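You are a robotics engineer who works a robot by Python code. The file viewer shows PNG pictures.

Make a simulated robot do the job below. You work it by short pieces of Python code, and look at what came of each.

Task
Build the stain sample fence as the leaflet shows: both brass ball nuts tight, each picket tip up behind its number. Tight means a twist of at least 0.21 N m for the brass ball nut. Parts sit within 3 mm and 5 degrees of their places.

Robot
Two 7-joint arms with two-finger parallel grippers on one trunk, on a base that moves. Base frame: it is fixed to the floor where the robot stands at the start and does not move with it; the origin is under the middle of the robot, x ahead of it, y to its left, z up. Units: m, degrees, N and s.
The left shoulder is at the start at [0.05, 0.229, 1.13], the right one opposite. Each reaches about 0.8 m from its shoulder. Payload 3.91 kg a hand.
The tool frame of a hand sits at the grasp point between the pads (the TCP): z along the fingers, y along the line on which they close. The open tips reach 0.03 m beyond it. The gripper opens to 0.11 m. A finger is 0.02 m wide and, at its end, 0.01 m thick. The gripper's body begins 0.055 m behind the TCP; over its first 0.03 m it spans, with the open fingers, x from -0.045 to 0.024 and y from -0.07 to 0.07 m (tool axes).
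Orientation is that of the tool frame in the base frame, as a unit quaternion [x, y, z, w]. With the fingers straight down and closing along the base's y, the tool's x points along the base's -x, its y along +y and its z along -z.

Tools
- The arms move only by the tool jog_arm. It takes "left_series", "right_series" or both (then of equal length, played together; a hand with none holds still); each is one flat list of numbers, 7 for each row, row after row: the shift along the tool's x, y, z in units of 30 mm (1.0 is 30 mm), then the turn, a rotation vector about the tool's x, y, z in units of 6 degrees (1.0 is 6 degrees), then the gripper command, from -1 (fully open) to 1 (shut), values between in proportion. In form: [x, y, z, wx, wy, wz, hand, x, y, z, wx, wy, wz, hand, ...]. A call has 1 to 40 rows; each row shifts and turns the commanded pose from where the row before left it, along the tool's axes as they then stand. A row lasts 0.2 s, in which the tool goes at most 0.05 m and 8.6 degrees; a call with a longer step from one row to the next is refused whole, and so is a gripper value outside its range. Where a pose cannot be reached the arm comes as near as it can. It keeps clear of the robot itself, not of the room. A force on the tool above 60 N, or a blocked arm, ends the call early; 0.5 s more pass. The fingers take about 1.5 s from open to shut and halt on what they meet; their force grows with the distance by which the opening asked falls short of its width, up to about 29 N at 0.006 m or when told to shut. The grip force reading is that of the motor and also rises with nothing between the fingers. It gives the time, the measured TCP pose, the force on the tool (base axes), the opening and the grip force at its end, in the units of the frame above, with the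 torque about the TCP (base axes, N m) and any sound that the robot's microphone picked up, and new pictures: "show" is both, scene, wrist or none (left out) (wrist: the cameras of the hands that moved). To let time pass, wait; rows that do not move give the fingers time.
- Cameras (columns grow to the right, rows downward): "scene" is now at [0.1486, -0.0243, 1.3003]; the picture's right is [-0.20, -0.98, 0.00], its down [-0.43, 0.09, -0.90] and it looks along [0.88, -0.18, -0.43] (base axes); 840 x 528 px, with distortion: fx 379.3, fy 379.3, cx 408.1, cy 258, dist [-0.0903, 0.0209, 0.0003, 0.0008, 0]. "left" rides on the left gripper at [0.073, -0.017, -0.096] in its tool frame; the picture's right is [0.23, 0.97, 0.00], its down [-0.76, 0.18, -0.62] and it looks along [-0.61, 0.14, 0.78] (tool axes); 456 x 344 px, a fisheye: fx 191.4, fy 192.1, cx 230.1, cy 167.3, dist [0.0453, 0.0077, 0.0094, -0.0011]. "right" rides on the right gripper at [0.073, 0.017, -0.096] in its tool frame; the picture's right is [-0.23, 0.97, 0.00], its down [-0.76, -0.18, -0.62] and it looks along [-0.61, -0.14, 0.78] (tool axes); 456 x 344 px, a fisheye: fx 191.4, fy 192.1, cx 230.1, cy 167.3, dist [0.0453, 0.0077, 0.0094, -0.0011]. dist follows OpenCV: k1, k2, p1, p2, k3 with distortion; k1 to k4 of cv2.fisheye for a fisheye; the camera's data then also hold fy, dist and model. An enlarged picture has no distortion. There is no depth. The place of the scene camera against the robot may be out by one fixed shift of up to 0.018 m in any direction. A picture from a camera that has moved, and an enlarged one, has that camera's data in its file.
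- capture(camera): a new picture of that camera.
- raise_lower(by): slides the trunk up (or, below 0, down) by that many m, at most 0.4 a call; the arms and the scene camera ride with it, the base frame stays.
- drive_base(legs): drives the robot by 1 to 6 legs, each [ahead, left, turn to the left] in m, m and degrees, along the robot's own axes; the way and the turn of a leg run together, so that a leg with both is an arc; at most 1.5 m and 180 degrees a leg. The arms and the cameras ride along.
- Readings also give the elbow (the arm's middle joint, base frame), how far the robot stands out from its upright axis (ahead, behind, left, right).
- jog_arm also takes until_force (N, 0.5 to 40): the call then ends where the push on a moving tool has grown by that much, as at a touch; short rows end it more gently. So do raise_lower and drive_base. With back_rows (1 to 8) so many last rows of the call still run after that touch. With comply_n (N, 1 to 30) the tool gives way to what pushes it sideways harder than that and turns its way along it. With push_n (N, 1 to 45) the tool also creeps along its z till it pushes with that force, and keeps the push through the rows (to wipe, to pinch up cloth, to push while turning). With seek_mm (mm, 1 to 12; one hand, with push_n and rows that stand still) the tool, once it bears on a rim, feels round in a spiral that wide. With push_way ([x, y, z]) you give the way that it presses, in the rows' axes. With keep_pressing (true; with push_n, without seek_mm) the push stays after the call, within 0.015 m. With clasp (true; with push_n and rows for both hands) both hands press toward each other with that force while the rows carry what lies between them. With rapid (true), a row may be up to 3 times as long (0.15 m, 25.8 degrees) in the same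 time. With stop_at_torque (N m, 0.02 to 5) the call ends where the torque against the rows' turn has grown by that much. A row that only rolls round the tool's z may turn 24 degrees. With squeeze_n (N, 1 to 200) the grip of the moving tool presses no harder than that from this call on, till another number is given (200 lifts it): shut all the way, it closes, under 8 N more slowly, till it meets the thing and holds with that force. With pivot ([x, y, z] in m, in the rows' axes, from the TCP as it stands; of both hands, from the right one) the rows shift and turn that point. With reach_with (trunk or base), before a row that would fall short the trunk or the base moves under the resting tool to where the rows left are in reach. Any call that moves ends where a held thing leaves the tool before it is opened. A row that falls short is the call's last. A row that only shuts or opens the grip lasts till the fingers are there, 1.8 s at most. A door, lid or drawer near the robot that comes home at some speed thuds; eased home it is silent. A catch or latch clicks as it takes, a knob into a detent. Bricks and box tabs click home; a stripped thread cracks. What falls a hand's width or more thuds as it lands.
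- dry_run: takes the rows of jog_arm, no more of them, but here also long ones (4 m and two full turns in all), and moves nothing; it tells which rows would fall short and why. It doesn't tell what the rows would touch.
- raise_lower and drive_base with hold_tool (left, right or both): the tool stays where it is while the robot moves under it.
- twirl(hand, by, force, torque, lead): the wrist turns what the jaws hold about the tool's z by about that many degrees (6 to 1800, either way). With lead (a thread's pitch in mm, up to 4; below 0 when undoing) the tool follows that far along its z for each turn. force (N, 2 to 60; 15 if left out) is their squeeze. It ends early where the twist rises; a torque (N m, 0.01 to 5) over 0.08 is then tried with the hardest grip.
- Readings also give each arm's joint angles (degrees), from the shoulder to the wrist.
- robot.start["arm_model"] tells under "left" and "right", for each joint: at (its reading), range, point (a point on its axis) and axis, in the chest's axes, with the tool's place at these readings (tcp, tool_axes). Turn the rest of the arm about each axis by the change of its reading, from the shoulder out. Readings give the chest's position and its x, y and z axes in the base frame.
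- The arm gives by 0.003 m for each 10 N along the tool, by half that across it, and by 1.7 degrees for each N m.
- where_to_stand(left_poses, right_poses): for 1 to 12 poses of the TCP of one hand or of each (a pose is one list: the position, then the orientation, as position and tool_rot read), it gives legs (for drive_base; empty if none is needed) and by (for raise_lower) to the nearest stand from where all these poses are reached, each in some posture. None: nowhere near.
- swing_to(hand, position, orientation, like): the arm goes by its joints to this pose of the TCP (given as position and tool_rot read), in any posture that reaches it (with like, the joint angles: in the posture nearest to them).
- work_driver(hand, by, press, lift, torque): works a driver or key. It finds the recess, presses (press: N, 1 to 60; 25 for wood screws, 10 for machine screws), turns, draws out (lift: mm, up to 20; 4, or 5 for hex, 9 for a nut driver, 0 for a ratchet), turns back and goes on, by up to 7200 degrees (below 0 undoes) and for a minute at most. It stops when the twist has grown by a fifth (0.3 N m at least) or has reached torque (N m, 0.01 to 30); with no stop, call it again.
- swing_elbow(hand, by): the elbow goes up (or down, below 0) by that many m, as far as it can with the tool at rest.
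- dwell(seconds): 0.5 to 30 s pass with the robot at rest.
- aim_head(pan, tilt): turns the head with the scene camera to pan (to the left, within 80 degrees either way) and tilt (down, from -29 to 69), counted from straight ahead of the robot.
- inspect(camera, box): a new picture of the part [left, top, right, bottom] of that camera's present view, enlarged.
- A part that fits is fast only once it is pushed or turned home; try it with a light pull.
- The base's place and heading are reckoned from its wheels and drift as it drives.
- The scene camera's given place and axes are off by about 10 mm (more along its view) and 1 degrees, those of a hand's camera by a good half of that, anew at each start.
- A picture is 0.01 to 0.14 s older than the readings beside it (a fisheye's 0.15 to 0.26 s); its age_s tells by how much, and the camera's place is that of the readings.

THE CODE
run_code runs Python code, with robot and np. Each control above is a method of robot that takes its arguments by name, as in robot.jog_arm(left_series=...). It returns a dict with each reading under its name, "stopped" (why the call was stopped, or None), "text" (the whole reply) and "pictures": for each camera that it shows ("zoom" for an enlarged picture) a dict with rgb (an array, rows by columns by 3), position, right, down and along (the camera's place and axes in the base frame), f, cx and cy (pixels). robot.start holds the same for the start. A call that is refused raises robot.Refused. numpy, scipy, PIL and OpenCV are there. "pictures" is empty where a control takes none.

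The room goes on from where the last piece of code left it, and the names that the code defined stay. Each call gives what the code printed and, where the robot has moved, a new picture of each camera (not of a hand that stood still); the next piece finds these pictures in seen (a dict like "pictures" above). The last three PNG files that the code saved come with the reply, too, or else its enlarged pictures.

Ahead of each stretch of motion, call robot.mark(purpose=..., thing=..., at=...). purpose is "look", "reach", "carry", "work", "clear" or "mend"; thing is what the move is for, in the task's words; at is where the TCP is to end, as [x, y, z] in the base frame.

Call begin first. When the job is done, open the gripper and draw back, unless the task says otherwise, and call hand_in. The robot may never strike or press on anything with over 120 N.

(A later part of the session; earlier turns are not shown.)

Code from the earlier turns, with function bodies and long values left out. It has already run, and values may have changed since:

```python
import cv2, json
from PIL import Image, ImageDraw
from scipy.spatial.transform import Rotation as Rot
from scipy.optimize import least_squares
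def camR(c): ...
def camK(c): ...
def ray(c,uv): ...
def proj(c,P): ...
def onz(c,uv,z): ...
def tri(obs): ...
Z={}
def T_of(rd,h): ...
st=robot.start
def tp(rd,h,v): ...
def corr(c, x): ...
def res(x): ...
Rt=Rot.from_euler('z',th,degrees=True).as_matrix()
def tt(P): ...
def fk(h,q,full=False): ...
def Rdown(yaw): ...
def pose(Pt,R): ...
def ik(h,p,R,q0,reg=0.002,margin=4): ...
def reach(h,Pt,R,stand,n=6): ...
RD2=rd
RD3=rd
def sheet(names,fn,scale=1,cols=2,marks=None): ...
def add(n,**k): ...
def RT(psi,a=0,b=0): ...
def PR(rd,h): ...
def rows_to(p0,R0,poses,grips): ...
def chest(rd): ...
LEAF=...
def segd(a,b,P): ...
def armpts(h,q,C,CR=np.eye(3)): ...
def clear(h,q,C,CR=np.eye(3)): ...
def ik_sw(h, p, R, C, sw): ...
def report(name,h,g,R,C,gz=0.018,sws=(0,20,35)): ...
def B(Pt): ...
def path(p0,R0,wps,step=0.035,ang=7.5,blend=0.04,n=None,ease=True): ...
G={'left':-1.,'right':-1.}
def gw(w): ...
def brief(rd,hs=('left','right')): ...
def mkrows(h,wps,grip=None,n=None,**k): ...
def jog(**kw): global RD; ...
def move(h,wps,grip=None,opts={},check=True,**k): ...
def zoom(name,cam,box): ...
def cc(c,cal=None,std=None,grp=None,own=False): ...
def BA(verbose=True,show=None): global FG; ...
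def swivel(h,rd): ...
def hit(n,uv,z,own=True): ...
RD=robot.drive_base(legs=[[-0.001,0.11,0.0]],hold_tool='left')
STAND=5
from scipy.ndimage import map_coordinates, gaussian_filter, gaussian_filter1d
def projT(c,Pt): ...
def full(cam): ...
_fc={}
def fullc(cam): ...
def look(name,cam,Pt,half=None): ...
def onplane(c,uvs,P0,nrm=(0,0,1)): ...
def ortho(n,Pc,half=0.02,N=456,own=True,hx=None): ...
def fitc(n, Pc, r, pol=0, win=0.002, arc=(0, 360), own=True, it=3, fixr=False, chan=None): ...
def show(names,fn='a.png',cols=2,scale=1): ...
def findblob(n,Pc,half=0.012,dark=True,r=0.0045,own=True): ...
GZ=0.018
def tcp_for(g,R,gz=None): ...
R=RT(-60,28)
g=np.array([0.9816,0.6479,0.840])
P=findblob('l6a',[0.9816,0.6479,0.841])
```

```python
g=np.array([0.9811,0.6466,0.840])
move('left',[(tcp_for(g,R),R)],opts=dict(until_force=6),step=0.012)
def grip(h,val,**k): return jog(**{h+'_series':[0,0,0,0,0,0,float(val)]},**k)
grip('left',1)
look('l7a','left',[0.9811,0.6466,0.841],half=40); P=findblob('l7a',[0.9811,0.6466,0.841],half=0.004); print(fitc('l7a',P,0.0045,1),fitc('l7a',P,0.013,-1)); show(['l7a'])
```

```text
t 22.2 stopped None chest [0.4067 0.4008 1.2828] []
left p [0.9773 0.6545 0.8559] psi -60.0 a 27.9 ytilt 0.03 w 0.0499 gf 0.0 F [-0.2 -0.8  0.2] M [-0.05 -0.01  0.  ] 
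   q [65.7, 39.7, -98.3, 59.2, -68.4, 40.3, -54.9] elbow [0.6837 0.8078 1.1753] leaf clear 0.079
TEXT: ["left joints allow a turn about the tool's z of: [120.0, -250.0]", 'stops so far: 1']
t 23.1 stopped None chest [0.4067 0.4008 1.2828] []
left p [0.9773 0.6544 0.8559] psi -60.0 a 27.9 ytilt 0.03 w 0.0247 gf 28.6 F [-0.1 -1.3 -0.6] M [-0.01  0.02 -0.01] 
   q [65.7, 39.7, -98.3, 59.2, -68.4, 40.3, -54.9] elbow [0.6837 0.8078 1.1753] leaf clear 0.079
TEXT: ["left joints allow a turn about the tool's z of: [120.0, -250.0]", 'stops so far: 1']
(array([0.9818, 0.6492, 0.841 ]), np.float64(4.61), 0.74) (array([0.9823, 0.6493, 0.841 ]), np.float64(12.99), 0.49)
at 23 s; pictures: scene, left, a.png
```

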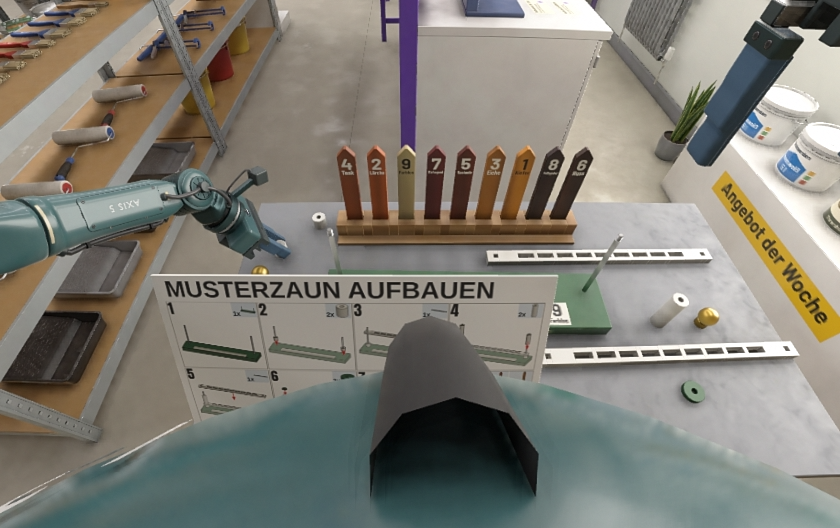

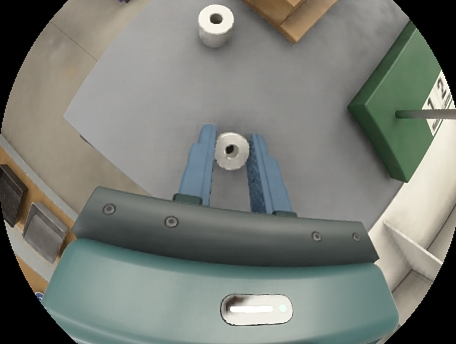

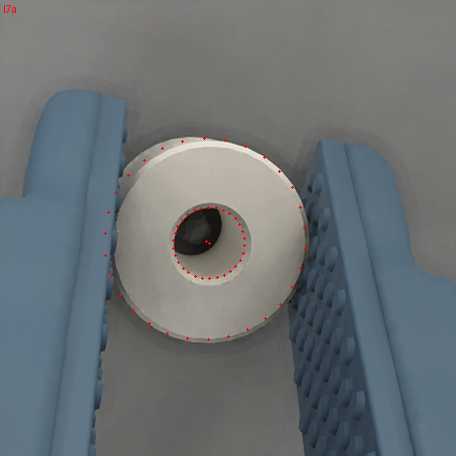

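```python
def intool(Pt,h,rd=None):
    p,R=PR(rd or RD,h); return R.T@(np.array(Pt)-p)
P=hit('l7a',(211,243.5),0.841); print(P,intool(P,'left'))
look('l7b','left',[1.0557,0.5822,0.841]); P=findblob('l7b',[1.0557,0.5822,0.841],half=0.006); print(fitc('l7b',P,0.0045,1),fitc('l7b',P,0.0125,-1))
for k,c in _fc.items():
    Z['tmp']=c
    if k[0]=='left':
        print(k,c['age_s'],fitc('tmp',[1.0557,0.5822,0.841],0.0045,1,win=0.003)[0],fitc('tmp',[0.9815,0.6475,0.841],0.0045,1,win=0.003)[0], intool(tt(c['position']),'left',c['rd']))
look('s7a','scene',[1.0,0.60,0.86])
show(['l7b',ortho('l7a',[0.9818,0.649,0.841])]); show(['s7a'],'b.png')
```

```text
[0.9817 0.6491 0.841 ] [-0.001  -0.0011  0.0163]
(array([1.0547, 0.5823, 0.841 ]), np.float64(4.6), 1.0) (array([1.0547, 0.5823, 0.841 ]), np.float64(13.04), 0.99)
('left', 18.6) 0.227 [1.0569 0.5819 0.841 ] [0.983 0.648 0.841] [ 0.0727 -0.0172 -0.0977]
('left', 20.2) 0.22 [1.0551 0.5819 0.841 ] [0.9817 0.6464 0.841 ] [ 0.0734 -0.0171 -0.0965]
('left', 23.1) 0.213 [1.0552 0.5822 0.841 ] [0.9823 0.6486 0.841 ] [ 0.0728 -0.0168 -0.0977]
at 23 s; pictures: a.png, b.png
```

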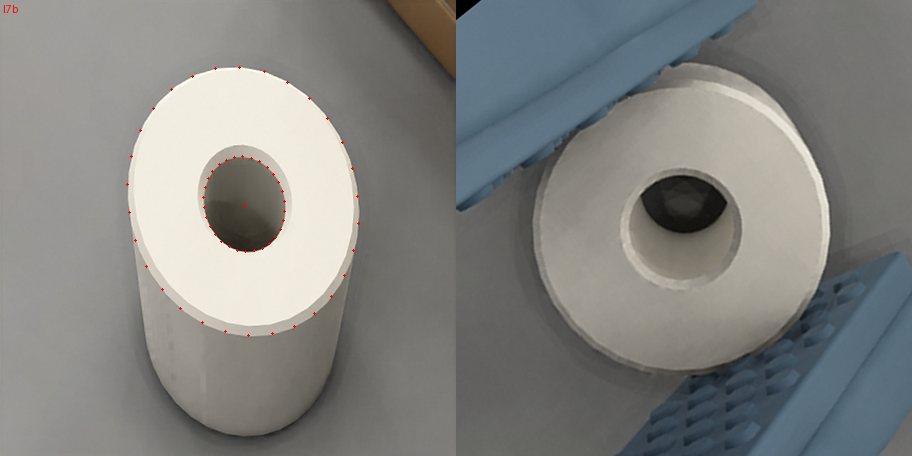

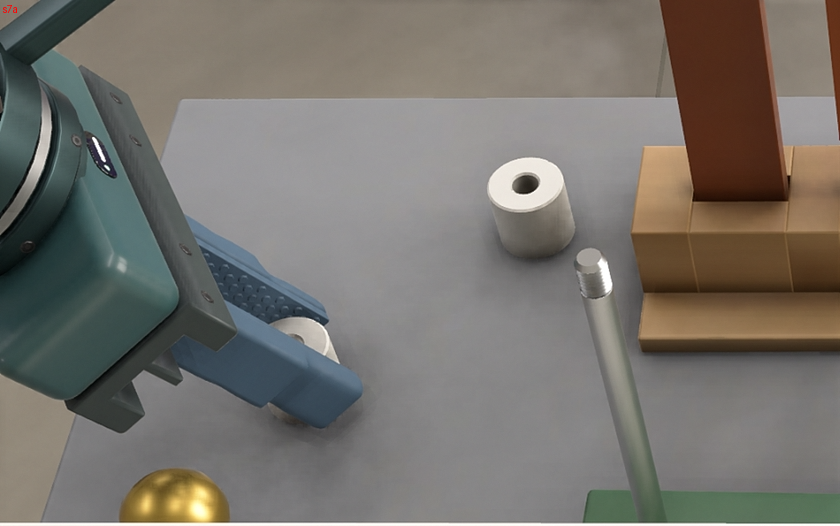

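```python
ks=[k for k in _fc if k[0]=='left']; cs=[_fc[k] for k in ks]
tg=[tcp_for([0.9816,0.6479,0.880],R),tcp_for([0.9811,0.6466,0.840],R)]
for i in range(2):
    print('cmd',(tg[i]-PR(cs[i]['rd'],'left')[0])*1000,'cam',(tt(cs[i+1]['position'])-tt(cs[i]['position']))*1000,'read',(PR(cs[i+1]['rd'],'left')[0]-PR(cs[i]['rd'],'left')[0])*1000)
    print('  fk',(armpts('left',cs[i+1]['rd']['left_joint angles'],*chest(cs[i+1]['rd']))[0]-armpts('left',cs[i]['rd']['left_joint angles'],*chest(cs[i]['rd']))[0])*1000)
for h in('left','right'):
  done=set()
  for c,rd_ in [(robot.start['pictures'][h],st)]+[(Z[h[0]+'3a'],RD3),(Z['l2a'],RD2) if h=='left' else (Z['r3a'],RD3)]+[(c,c['rd']) for c in list(Z.values())+list(_fc.values()) if 'rd' in c and c['cam']==h]:
    if rd_['time'] in done: continue
    done.add(rd_['time']); p,Rr=T_of(rd_,h); print(h,rd_['time'],(Rr.T@(c['position']-p)*1000).round(1),Rot.from_matrix(Rr.T@camR(c)).as_rotvec(degrees=True).round(2))
for c in (Z['l7a'],Z['l7b'],cs[-1],full('left')): print(c['position'],c['along'],c['age_s'])
```

```text
cmd [  21.1988   18.2205 -141.4069] cam [  21.7097   17.1026 -140.8   ] read [  21.1424   17.9501 -140.    ]
  fk [  21.4283   18.4545 -141.2316]
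cmd [ -0.4437  -1.0297 -41.4069] cam [ -0.8922   0.0636 -40.6   ] read [  0.0064  -0.5385 -41.4   ]
  fk [  0.0437  -1.7662 -40.4263]
left 0.0 [ 72.1 -15.6 -94.9] [-32.45 -25.85  73.72]
left 8.1 [ 73.9 -15.2 -97.4] [-32.53 -25.79  73.69]
left 6.3 [ 73.6 -16.2 -95.2] [-32.52 -25.84  73.48]
left 15.9 [ 71.  -16.5 -96.4] [-32.54 -25.84  73.92]
left 18.6 [ 72.7 -17.2 -97.7] [-32.42 -25.64  73.82]
left 20.2 [ 73.4 -17.1 -96.5] [-32.46 -25.78  73.69]
left 23.1 [ 72.8 -16.8 -97.7] [-32.51 -25.63  73.8 ]
right 0.0 [ 72.9  16.6 -97.6] [-27.42 -34.59  98.82]
right 8.1 [ 72.6  16.5 -95.3] [-27.46 -34.48  98.77]
[1.1724 0.2146 0.9763] [-0.1644  0.1486 -0.9751] 0.213
[1.1724 0.2146 0.9763] [-0.1644  0.1486 -0.9751] 0.213
[1.1724 0.2146 0.9763] [-0.1644  0.1486 -0.9751] 0.213
[1.1724 0.2146 0.9763] [-0.1644  0.1486 -0.9751] 0.213
at 23 s; pictures: none, as the robot has not moved
```

```python
def tocam(n,Pt):
    c=cc(n,own=True); return camR(c).T@(Rt@np.array(Pt)-c['position'])
def fromcam(n,v):
    c=cc(n,own=True); return tt(c['position']+camR(c)@np.array(v))
# best estimate of the tool pose: mean of the reading and of the hand camera's place
CT={}
for h in('left','right'):
    L=[(robot.start['pictures'][h],st),(Z[h[0]+'3a'],RD3)]+[(c,c['rd']) for k,c in _fc.items() if k[0]==h]+([(Z['l2a'],RD2),(Z['l4a'],Z['l4a']['rd'])] if h=='left' else [])
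    CT[h]=(np.array([0.073,-0.017 if h=='left' else 0.017,-0.096]),Rot.from_matrix([T_of(r_,h)[1].T@camR(c) for c,r_ in L]).mean().as_matrix())
def est(h):
    p,R=PR(RD,h); c=fullc(h); Rc=Rt.T@camR(c)@CT[h][1].T; Rm=Rot.from_matrix([R,Rc]).mean().as_matrix()
    return (p+tt(c['position'])-Rm@CT[h][0])/2,Rm
CMD={}
def cur(h):
    p,R=est(h)
    if h in CMD and CMD[h] is not None:
        pc,Rc=CMD[h]
        if np.linalg.norm(pc-p)<0.003 and Rot.from_matrix(Rc.T@R).magnitude()<0.02:
            return 0.65*pc+0.35*p,Rot.from_matrix([Rc,R]).mean(weights=[0.6,0.4]).as_matrix()
    return p,R
def move(h,wps,grip=None,opts={},check=True,still=0,start=None,**k):
    p0,R0=start or cur(h); ps=path(p0,R0,wps,**k); ps+=[ps[-1]]*still; g1=G[h] if grip is None else grip
    rows=rows_to(p0,R0,ps,[g1]*len(ps))
    if check:
        d=robot.dry_run(**{h+'_series':rows})
        if 'every row is in reach' not in d['text']: print('DRY:',d['text']); raise RuntimeError('not in reach')
    rd=jog(**{h+'_series':rows},**opts); CMD[h]=None if rd['stopped'] else ps[-1]; return rd
def shift(h,ds,**k):
    p0,R0=cur(h); ds=np.atleast_2d(ds); return move(h,[(p0+d,R0) for d in ds],start=(p0,R0),**k)
top=hit('l7a',(211,243.5),0.841); HELD=dict(top=tocam('l7a',top),bot=tocam('l7a',top-[0,0,0.022]))
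gt=intool(top,'left'); R1=RT(-112,28); post=np.array([0.8865,0.5135,0.991]); dirv=np.array([np.cos(np.radians(-112)),np.sin(np.radians(-112)),0])
robot.mark(purpose="carry", thing="short spacer", at=B(tcp_for(post+[0,0,-0.11],R1)))
move('left',[(tcp_for([0.975,0.64,1.02],R),RT(-72,28)),(tcp_for(post-0.024*dirv+[0,0,0.034],R1),R1)],blend=0.06,still=1)
look('l8a','left',post+[0,0,0.01]-0.012*dirv,half=45); look('l8b','left',post); look('s8a','scene',post+[0,0,0.01])
print(fromcam('l8a',HELD['top']),fromcam('l8a',HELD['bot'])); Z['l8a']['ov']=[projT(cc('l8a',own=True),fromcam('l8a',HELD['top']))]
show(['l8a','l8b']); show(['s8a'],'b.png')
```

```text
t 26.3 stopped None chest [0.4066 0.4008 1.2797] []
left p [0.8978 0.5426 1.0397] psi -112.0 a 27.8 ytilt -0.25 w 0.0247 gf 28.9 F [ 0.5 -0.5 -1. ] M [-0.01 -0.02  0.03] 
   q [86.1, 40.9, -97.0, 84.3, -64.8, 71.0, -75.0] elbow [0.7061 0.8158 1.2615] leaf clear 0.124
TEXT: ["left joints allow a turn about the tool's z of: [100.0, -270.0]", 'stops so far: 1']
[0.8968 0.5358 1.0248] [0.8969 0.5358 1.0028]
at 26 s; pictures: scene, left, a.png, b.png
```

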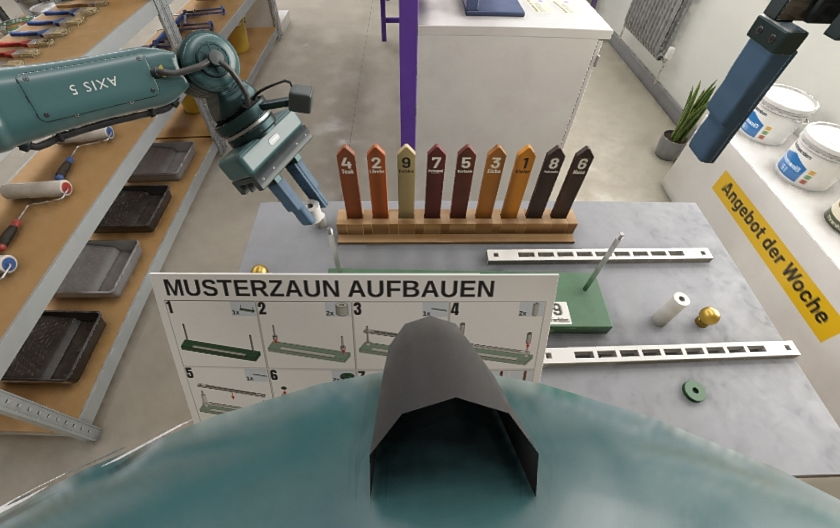

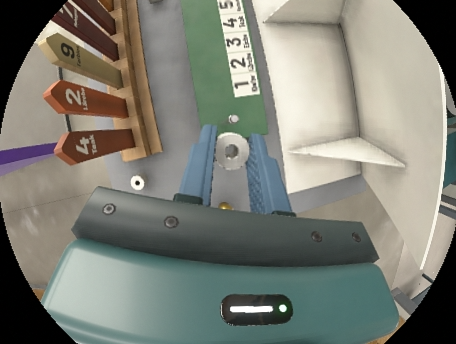

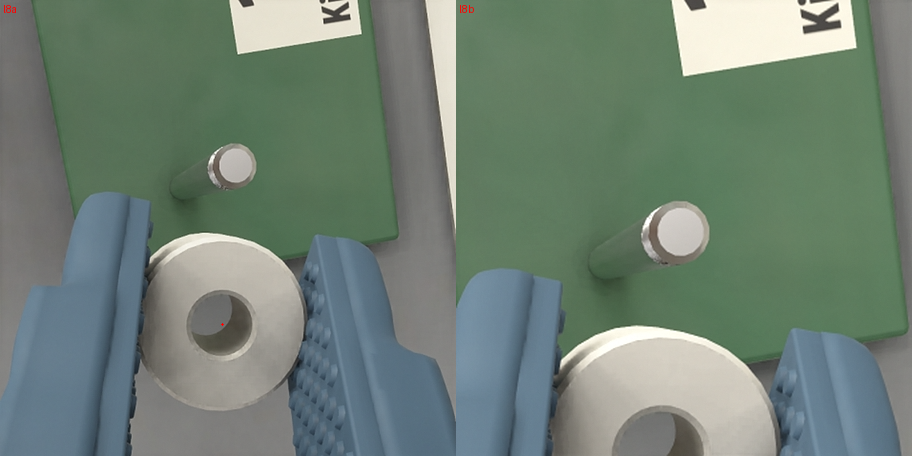

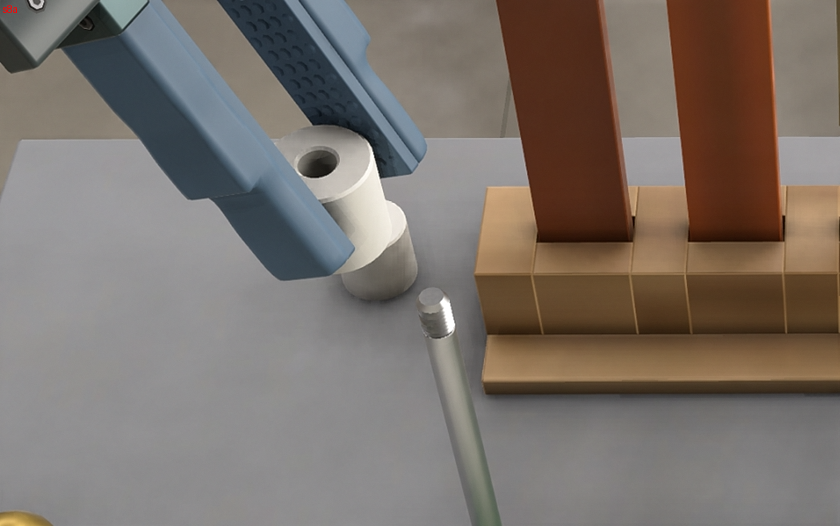

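```python
def rayT(n,uv):
    o,d=ray(cc(n,own=True),uv); return tt(o),tt(d)
def tri2(r1,r2):
    A=np.zeros((3,3)); b=np.zeros(3)
    for o,d in (r1,r2): M=np.eye(3)-np.outer(d,d); A+=M; b+=M@o
    P=np.linalg.solve(A,b); o,d=r1; P1=o+d*((P-o)@d); return P1,2000*np.linalg.norm(P1-P)
def anchored(n,uvA,PA,uvB):
    # ray through uvB, with the camera shifted so that uvA sees PA
    o,d=rayT(n,uvA); e=PA-(o+d*((PA-o)@d)); o2,d2=rayT(n,uvB); return (o2+e,d2),e*1000
top=fromcam('l8a',HELD['top']); bot=fromcam('l8a',HELD['bot'])
pf=fitc('l8b',hit('l8b',(226,232),0.991),0.0029,-1,win=0.0006); print(pf); uv=projT(cc('l8b',own=True),pf[0]); print(uv)
r2,e=anchored('s8a',(318,162),top,(430,297)); P,miss=tri2(rayT('l8b',uv),r2); print(P,miss,e)
print('post foot',hit('l8b',(160,251),0.844))
def circ(n,Pc,r,N=36):
    an=np.linspace(0,2*np.pi,N,endpoint=False); Z[n].setdefault('ov',[]).append(projT(cc(n,own=True),np.array(Pc)+np.c_[np.cos(an),np.sin(an),0*an]*r))
look('l8c','left',top); circ('l8c',top-[0,0,0.0007],0.0045); circ('l8c',bot+[0,0,0.0007],0.0045); circ('l8c',top,0.0123); circ('l8c',bot,0.013); circ('l8b',[P[0],P[1],0.844],0.004); circ('l8b',P-[0,0,0.013],0.004)
show(['l8c','l8b'],scale=1.5)
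```

```text
(array([0.8862, 0.5126, 0.991 ]), np.float64(3.0), 1.0)
[224.2262 231.4875]
[0.8862 0.5126 0.9906] 1.622252524633442 [-0.5664  0.651  -0.3443]
post foot [0.8833 0.5103 0.844 ]
at 26 s; pictures: a.png
```

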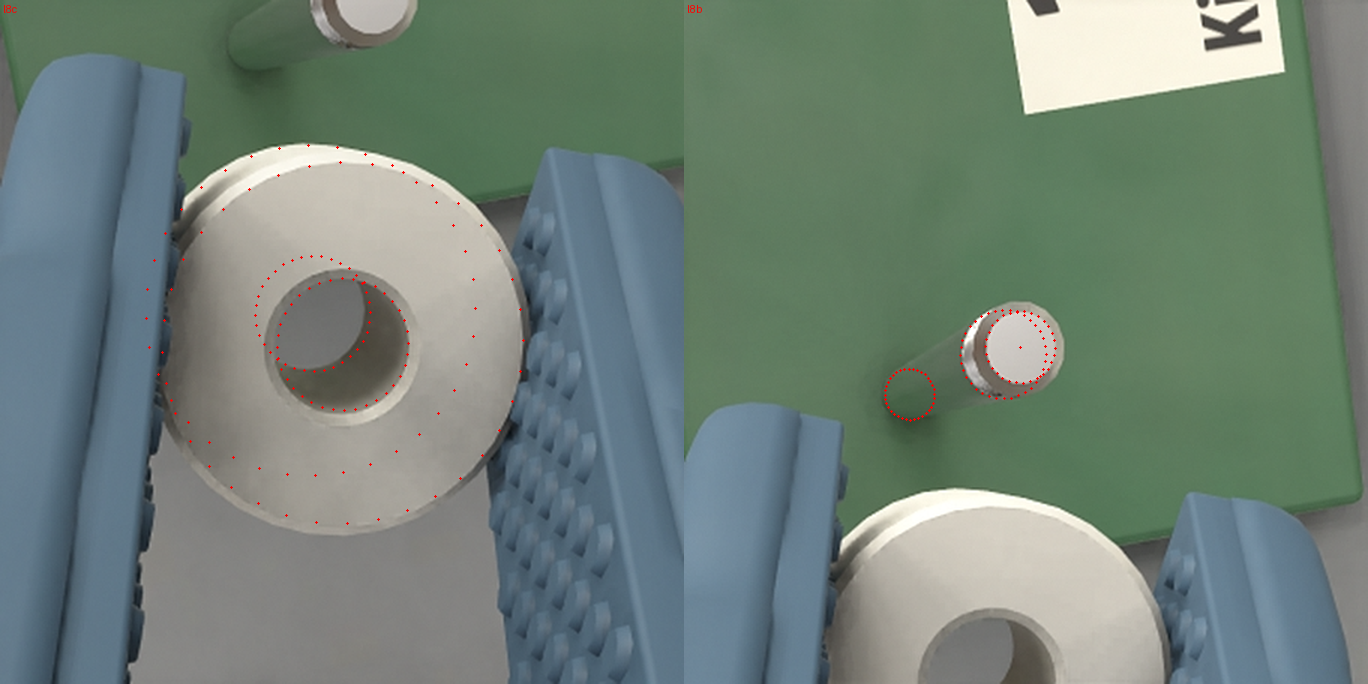

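```python
POST={'L':P.copy()}
d=P-bot+[0,0,0.004]; print(d)
shift('left',d,step=0.012,still=1)
look('l9a','left',fromcam(fullc('left'),HELD['top'])); top=fromcam('l9a',HELD['top']); bot=fromcam('l9a',HELD['bot']); print(bot)
circ('l9a',bot-[0,0,0.004],0.003); look('s9a','scene',bot); show(['l9a'],scale=1.5); show(['s9a'],'b.png')
```

```text
[-0.0108 -0.0232 -0.0083]
t 27.4 stopped None chest [0.4065 0.4007 1.2797] []
left p [0.8862 0.5196 1.0316] psi -111.9 a 27.9 ytilt -0.32 w 0.0247 gf 29.0 F [-0.1 -0.4  0.1] M [-0.01 -0.02  0.  ] 
   q [85.3, 39.2, -97.4, 86.9, -66.5, 68.2, -71.1] elbow [0.71   0.8098 1.2561] leaf clear 0.112
TEXT: ["left joints allow a turn about the tool's z of: [100.0, -270.0]", 'stops so far: 1']
[0.8841 0.5128 0.9932]
at 27 s; pictures: scene, left, a.png, b.png
```

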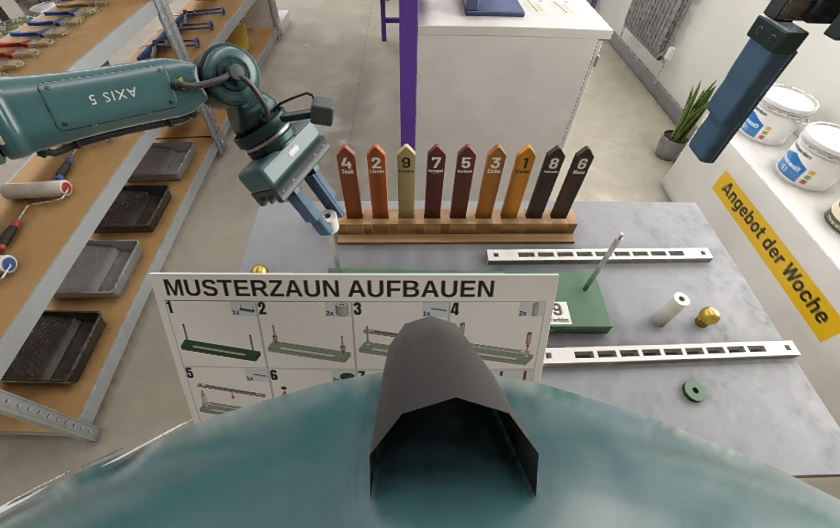

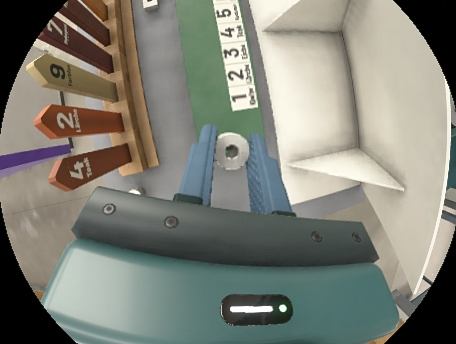

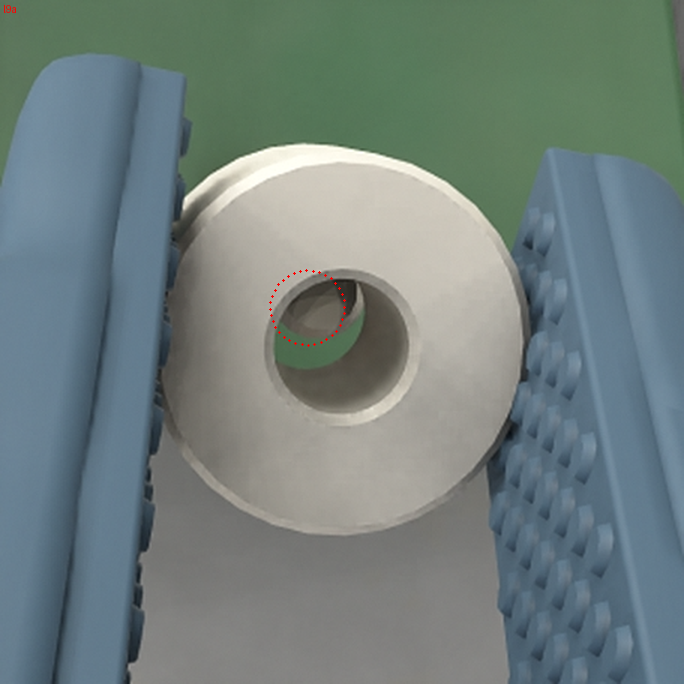

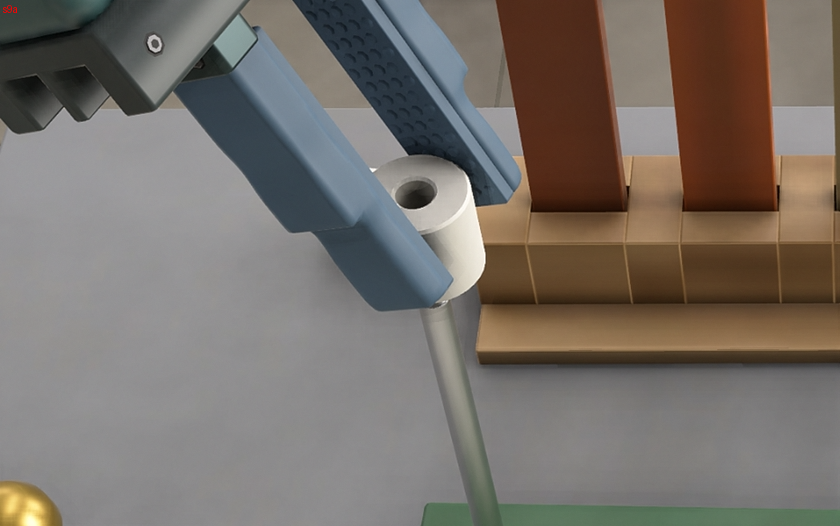

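```python
Pp=hit('l9a',(308/1.5,291.5/1.5),bot[2]-0.004); e=Pp-bot; e[2]=0; print(e*1000)
shift('left',[e+[0,0,-0.001],e+[0,0,-0.03]],step=0.008,blend=0.0005,opts=dict(until_force=5),still=1)
look('l10a','left',fromcam(fullc('left'),HELD['top'])); look('s10a','scene',fromcam('l10a',HELD['top'])+[0,0,0.05],half=100);show(['l10a']); show(['s10a'],'b.png')
```

```text
[-0.2972 -1.2866  0.    ]
t 28.4 stopped stopped in row 2 (left hand): the force on the tool changed by as much as was asked; the commanded pose now lies on the row's line, as far along as the tool got chest [0.4064 0.401  1.2797] []
left p [0.886  0.5194 1.0315] psi -111.9 a 27.8 ytilt -0.22 w 0.0247 gf 29.2 F [-0.3  1.5  0.4] M [ 0.04 -0.    0.  ] 
   q [85.2, 39.2, -97.4, 87.0, -66.7, 68.3, -70.9] elbow [0.71   0.8098 1.2561] leaf clear 0.111
TEXT: ["left joints allow a turn about the tool's z of: [100.0, -270.0]", 'stops so far: 1', "stopped in row 2 (left hand): the force on the tool changed by as much as was asked; the commanded pose now lies on the row's line, as far along as the tool got"]
at 28 s; pictures: scene, a.png, b.png
```

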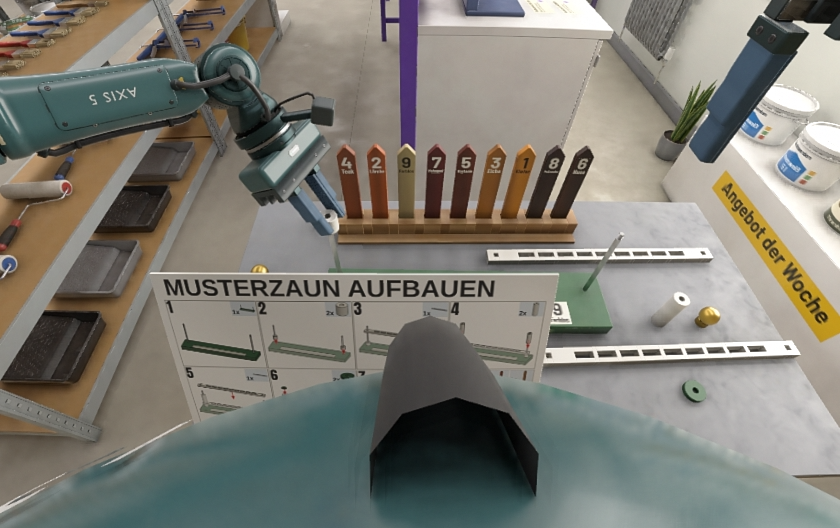

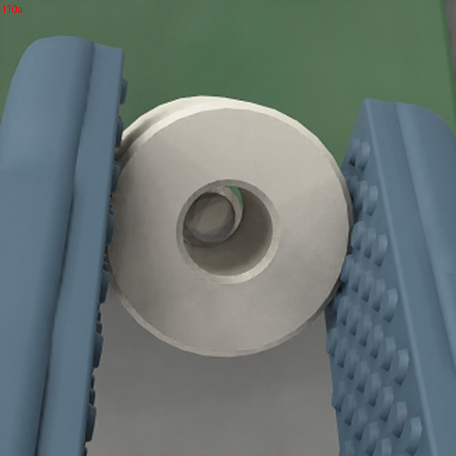

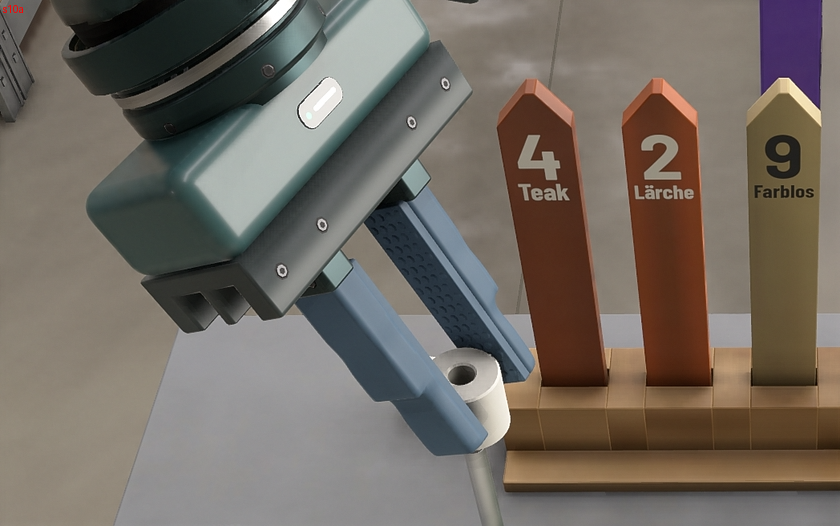

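```python
def rest(s=0.5):
    global RD
    RD=robot.dwell(seconds=s)
rest(); brief(RD,['left'])
look('l11a','left',fromcam(fullc('left'),HELD['top']),half=20); top=fromcam('l11a',HELD['top']); bot=fromcam('l11a',HELD['bot']); print(bot,Z['l11a']['f'])
circ('l11a',bot,0.003); circ('l11a',top-[0,0,0.0007],0.0045); show(['l11a'],scale=1.5)
```

```text
t 28.9 stopped None chest [0.4066 0.401  1.2797] []
left p [0.886  0.5194 1.0316] psi -111.9 a 27.8 ytilt -0.22 w 0.0247 gf 29.1 F [0.5 2.4 0.5] M [ 0.07  0.01 -0.04] 
   q [85.3, 39.2, -97.4, 87.0, -66.7, 68.3, -70.9] elbow [0.71   0.8098 1.2561] leaf clear 0.112
TEXT: ['stops so far: 1']
[0.8838 0.5126 0.9933] 1701.1
at 29 s; pictures: scene, a.png
```

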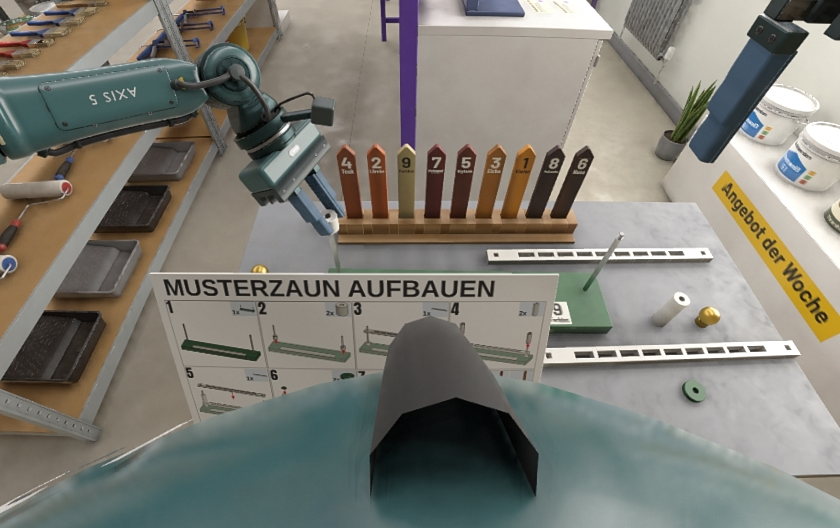

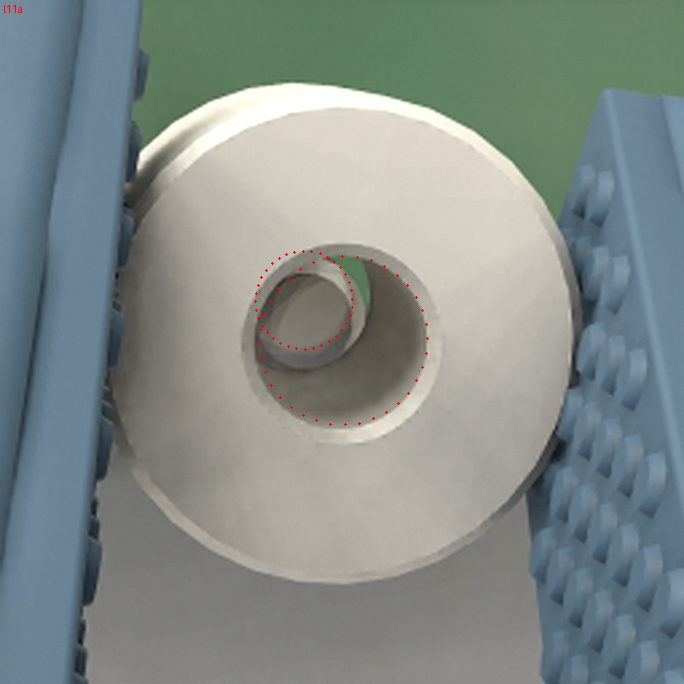

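```python
Pp=hit('l11a',(304/1.5,322/1.5),bot[2]); e=Pp-bot; e[2]=0; print(e*1000)
shift('left',e*1.2,still=3)
look('l12a','left',fromcam(fullc('left'),HELD['top']),half=20); top=fromcam('l12a',HELD['top']); bot=fromcam('l12a',HELD['bot']); print(bot)
circ('l12a',bot,0.003); show(['l12a'],scale=1.5)
```

```text
[0.2539 1.3225 0.    ]
t 29.9 stopped None chest [0.4065 0.4008 1.2797] []
left p [0.8868 0.5206 1.03  ] psi -111.8 a 28.0 ytilt -0.27 w 0.0247 gf 28.8 F [-0.4  0.   0.2] M [ 0.03 -0.01 -0.03] 
   q [85.1, 39.3, -97.3, 87.0, -66.6, 68.2, -71.1] elbow [0.7091 0.8069 1.2546] leaf clear 0.111
TEXT: ["left joints allow a turn about the tool's z of: [100.0, -270.0]", 'stops so far: 1']
[0.8852 0.5125 0.9922]
at 30 s; pictures: scene, a.png
```

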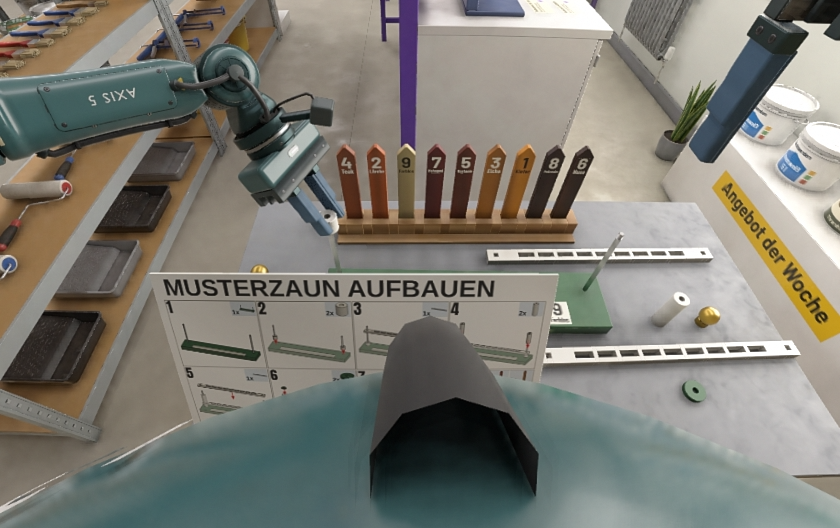

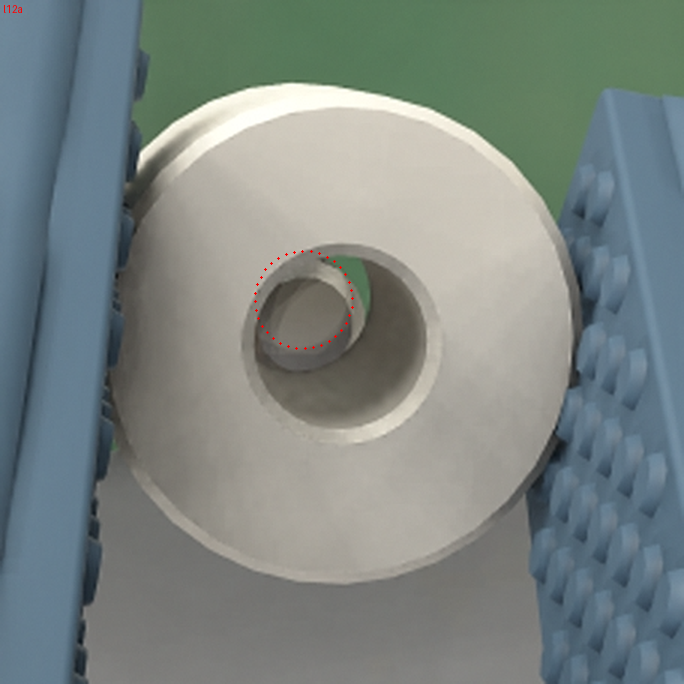

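```python
shift('left',[[0.0002,0.0005,-0.02]],step=0.005,opts=dict(until_force=6),still=3)
look('l13a','left',fromcam(fullc('left'),HELD['top']),half=20); top=fromcam('l13a',HELD['top']); bot=fromcam('l13a',HELD['bot']); print(bot)
circ('l13a',top,0.003); show(['l13a'],scale=1.5)
```

```text
t 31.4 stopped stopped in row 5 (left hand): the force on the tool changed by as much as was asked; the commanded pose now lies on the row's line, as far along as the tool got chest [0.4063 0.4008 1.2796] []
left p [0.8858 0.5203 1.0208] psi -111.9 a 27.9 ytilt -0.32 w 0.0247 gf 28.8 F [-0.5  1.   0.3] M [ 0.   -0.01 -0.02] 
   q [84.0, 39.1, -97.5, 86.6, -67.3, 67.5, -71.6] elbow [0.7095 0.8102 1.2508] leaf clear 0.110
TEXT: ["left joints allow a turn about the tool's z of: [100.0, -270.0]", 'stops so far: 1', "stopped in row 5 (left hand): the force on the tool changed by as much as was asked; the commanded pose now lies on the row's line, as far along as the tool got"]
[0.8851 0.5115 0.9814]
at 31 s; pictures: scene, left, a.png
```

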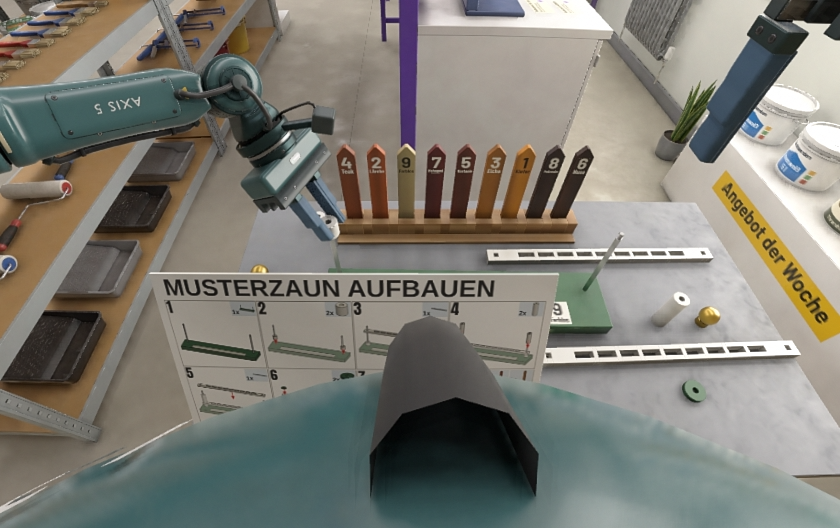

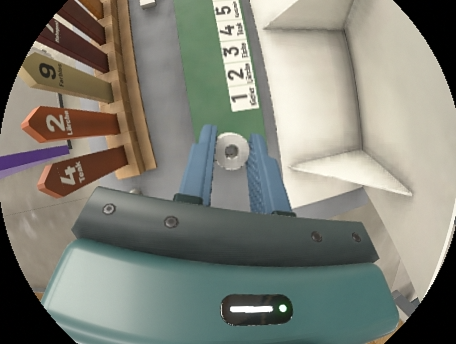

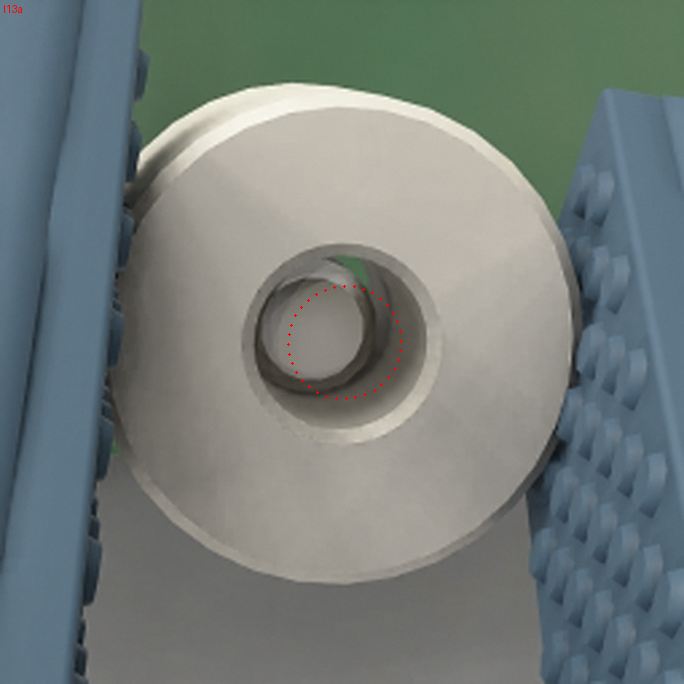

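```python
zt=bot[2]+0.012; e=hit('l13a',(311/1.5,329/1.5),zt)-hit('l13a',(322/1.5,321/1.5),zt); print(e*1000)
e=e*1.1+[0,0.0003,0]
shift('left',[e,e+[0,0,-0.025]],step=0.005,blend=0.0003,opts=dict(until_force=7),still=3)
look('l14a','left',fromcam(fullc('left'),HELD['top']),half=25); top=fromcam('l14a',HELD['top']); bot=fromcam('l14a',HELD['bot']); print(bot)
circ('l14a',[top[0],top[1],0.993],0.003); show(['l14a'],scale=1.5)
```

```text
[0.702 0.32  0.   ]
t 33.6 stopped None chest [0.4063 0.4008 1.2797] []
left p [0.8879 0.5199 0.9963] psi -112.1 a 27.7 ytilt -0.05 w 0.0247 gf 28.7 F [-2.4  0.8 -0.9] M [0.03 0.1  0.  ] 
   q [81.3, 38.1, -98.0, 84.4, -68.3, 65.8, -73.4] elbow [0.7091 0.8055 1.2372] leaf clear 0.099
TEXT: ["left joints allow a turn about the tool's z of: [100.0, -270.0]", 'stops so far: 1']
[0.8862 0.5137 0.9565]
at 34 s; pictures: scene, left, a.png
```

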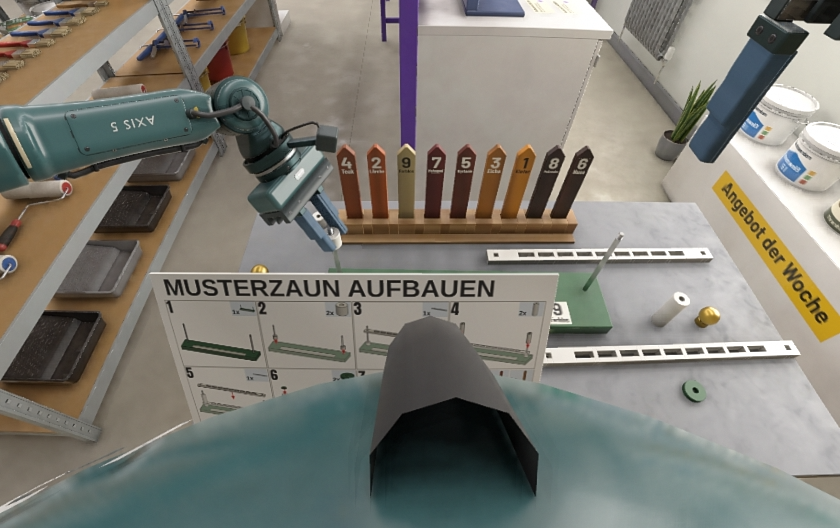

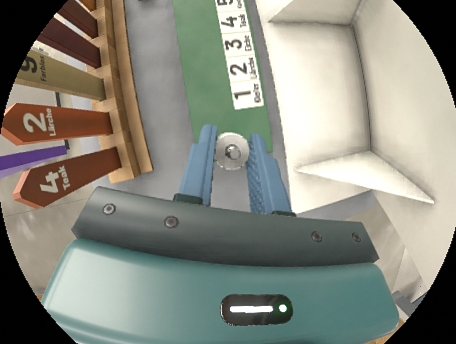

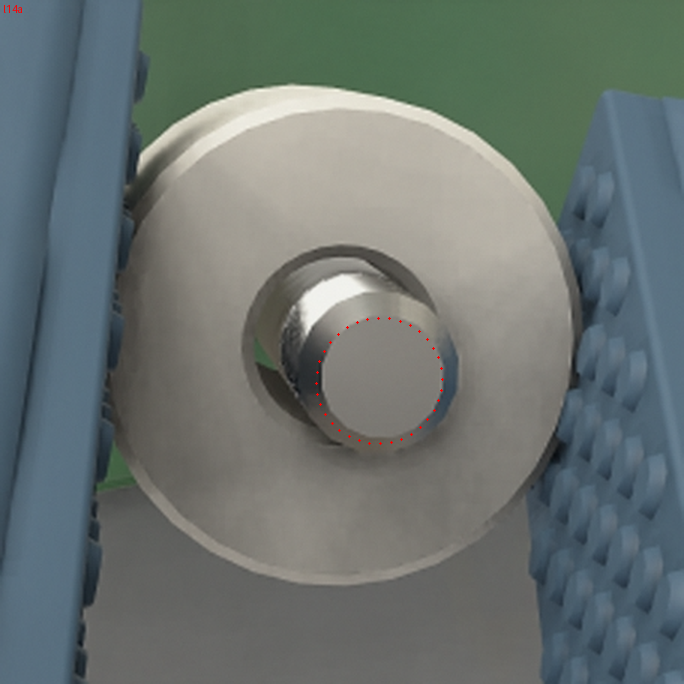

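```python
shift('left',[[-0.0007,0.0002,-0.004],[-0.0007,0.0002,-0.096]],step=0.015,blend=0.001,opts=dict(until_force=8),still=2)
print(fromcam(fullc('left'),HELD['bot']))
```

```text
t 38.1 stopped None chest [0.4064 0.4009 1.2797] []
left p [0.8877 0.5192 0.8993] psi -112.0 a 27.9 ytilt 0.00 w 0.0247 gf 28.9 F [-1.1  0.6  1. ] M [ 0.03  0.08 -0.03] 
   q [70.9, 33.3, -99.1, 74.3, -70.9, 59.2, -81.1] elbow [0.711  0.7837 1.1895] leaf clear 0.043
TEXT: ["left joints allow a turn about the tool's z of: [90.0, -280.0]", 'stops so far: 1']
[0.8854 0.5132 0.8606]
at 38 s; pictures: scene, left
```

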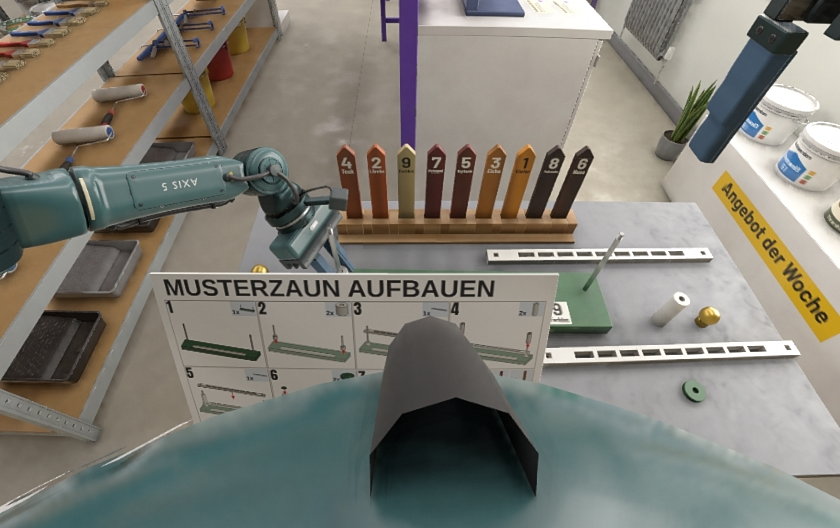

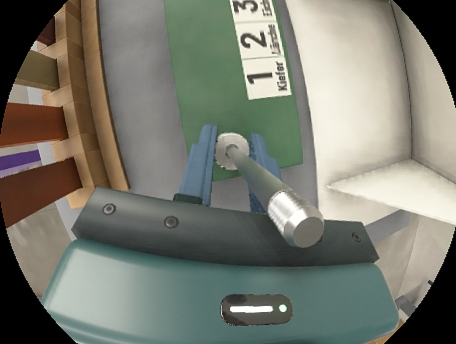

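```python
def boxpts(lo,hi,s=0.006):
    ax=[np.linspace(a,b,max(2,int(np.ceil((b-a)/s))+1)) for a,b in zip(lo,hi)]; return np.stack(np.meshgrid(*ax,indexing='ij'),-1).reshape(-1,3)
OBST={'leaf':LEAF,'postL':boxpts([0.882,0.509,0.845],[0.890,0.517,0.992]),'postR':boxpts([0.873,0.088,0.845],[0.881,0.096,0.992]),'rack':np.r_[boxpts([1.02,0.065,0.845],[1.062,0.537,0.854],0.008),boxpts([1.0,0.065,0.825],[1.08,0.537,0.828],0.008)],
 'base':boxpts([0.805,0.062,0.843],[0.922,0.54,0.844],0.012)}
RACK={k:0.5015-0.05*i for i,k in enumerate([4,2,9,7,5,3,1,8,6])}
for k,y in RACK.items(): OBST['k%d'%k]=np.r_[boxpts([1.036,y-0.014,0.854],[1.046,y+0.014,1.003],0.007),[[1.041,y,1.02]]]
def handdist(h,p,R,w,pts):
    q=(pts-p)@R; sy=-1 if h=='left' else 1
    def bd(lo,hi): return np.linalg.norm(np.maximum(np.maximum(np.array(lo)-q,q-np.array(hi)),0),axis=1)
    d={'fing':min(bd([-.01,w/2,-.055],[.01,w/2+.011,.0315]).min(),bd([-.01,-w/2-.011,-.055],[.01,-w/2,.0315]).min(),bd([-.011,w/2,-.055],[.011,w/2+.017,.005]).min(),bd([-.011,-w/2-.017,-.055],[.011,-w/2,.005]).min()),
       'body':min(bd([-.045,-.07,-.085],[.024,.07,-.055]).min(),bd([-.045,-.068,-.125],[.032,.068,-.085]).min()),
       'wrist':(np.hypot(np.maximum(np.hypot(q[:,0],q[:,1])-.047,0),np.maximum(np.maximum(-.24-q[:,2],q[:,2]+.125),0))).min(),
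       'cam':min((np.linalg.norm(q-[.082,sy*.019,-.108],axis=1)-.026).min(),segd(np.array([.08,sy*.019,-.12]),np.array([.04,0,-.15]),q)-0.012)}
    k=min(d,key=d.get); return d[k],k
def hcheck(h,ps,w,skip=(),lim=0.03):
    out={}
    for n,pts in OBST.items():
        if n in skip: continue
        b=min((handdist(h,p,R,w,pts)+(i,) for i,(p,R) in enumerate(ps)),key=lambda t:t[0])
        if b[0]<lim: out[n]=(round(b[0]*1000),b[1],b[2])
    return out
def plan(h,wps,w,skip=(),**k):
    p0,R0=cur(h); ps=path(p0,R0,wps,**k); print(len(ps),'rows',hcheck(h,ps,w,skip)); return ps
p0,R0=cur('left'); back=-dirv
RA=RT(-47,27); gA=np.array([1.0553,0.5822,0.840])
wps=[(p0+back*0.03+[0,0,0.03],R0),(p0+back*0.08+[0.02,0,0.09],RT(-100,28)),(tcp_for(gA+[-0.02,0.03,0.12],RA),RT(-55,27)),(tcp_for(gA+[0,0,0.04],RA),RA)]
plan('left',wps,0.046)
print(hcheck('left',[(tcp_for(gA,RA),RA)],0.046))
report('shA','left',gA,RA,chest(RD)[0],sws=(5,10,20,30)); print(swivel('left',RD))
```

```text
14 rows {'postL': (16, 'fing', 0), 'rack': (22, 'fing', 13)}
{'rack': (12, 'fing', 0)}
shA left L=0.592  | 5: m34 c25 j7=-40 | 10: m34 c29 j7=-41 | 20: m34 c37 j7=-43 | 30: m26 c44 j7=-46
6.332135781345045
at 38 s; pictures: none, as the robot has not moved
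```

```python
robot.mark(purpose="clear", thing="short spacer", at=B(wps[0][0]))
grip('left',gw(0.046))
robot.mark(purpose="reach", thing="second short spacer", at=B(tcp_for(gA,RA)))
move('left',wps,still=3); print(swivel('left',RD))
look('l15a','left',[1.0553,0.5822,0.841]); P=findblob('l15a',[1.0553,0.5822,0.841],half=0.005); print(fitc('l15a',P,0.0045,1),fitc('l15a',P,0.013,-1)); show(['l15a'])
```

```text
t 38.9 stopped None chest [0.4065 0.4007 1.2797] []
left p [0.8879 0.519  0.8994] psi -112.0 a 27.9 ytilt 0.00 w 0.0467 gf 0.0 F [ 0.3  0.  -0.4] M [-0.   -0.02  0.  ] 
   q [70.9, 33.4, -99.1, 74.4, -71.0, 59.2, -81.0] elbow [0.711  0.7837 1.1895] leaf clear 0.043
TEXT: ["left joints allow a turn about the tool's z of: [90.0, -280.0]", 'stops so far: 1']
t 42.4 stopped None chest [0.4062 0.4005 1.2812] []
left p [1.0493 0.5875 0.8949] psi -47.1 a 27.2 ytilt 0.42 w 0.0467 gf 0.0 F [ 0.5 -0.1  0.4] M [0.   0.   0.01] 
   q [71.5, 24.8, -99.6, 46.1, -73.8, 42.2, -34.0] elbow [0.7325 0.7418 1.1855] leaf clear 0.059
TEXT: ["left joints allow a turn about the tool's z of: [140.0, -220.0]", 'stops so far: 1']
9.71931481534008
(array([1.0548, 0.5843, 0.841 ]), np.float64(4.6), 1.0) (array([1.0549, 0.5843, 0.841 ]), np.float64(13.05), 0.91)
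at 42 s; pictures: scene, left, a.png
```

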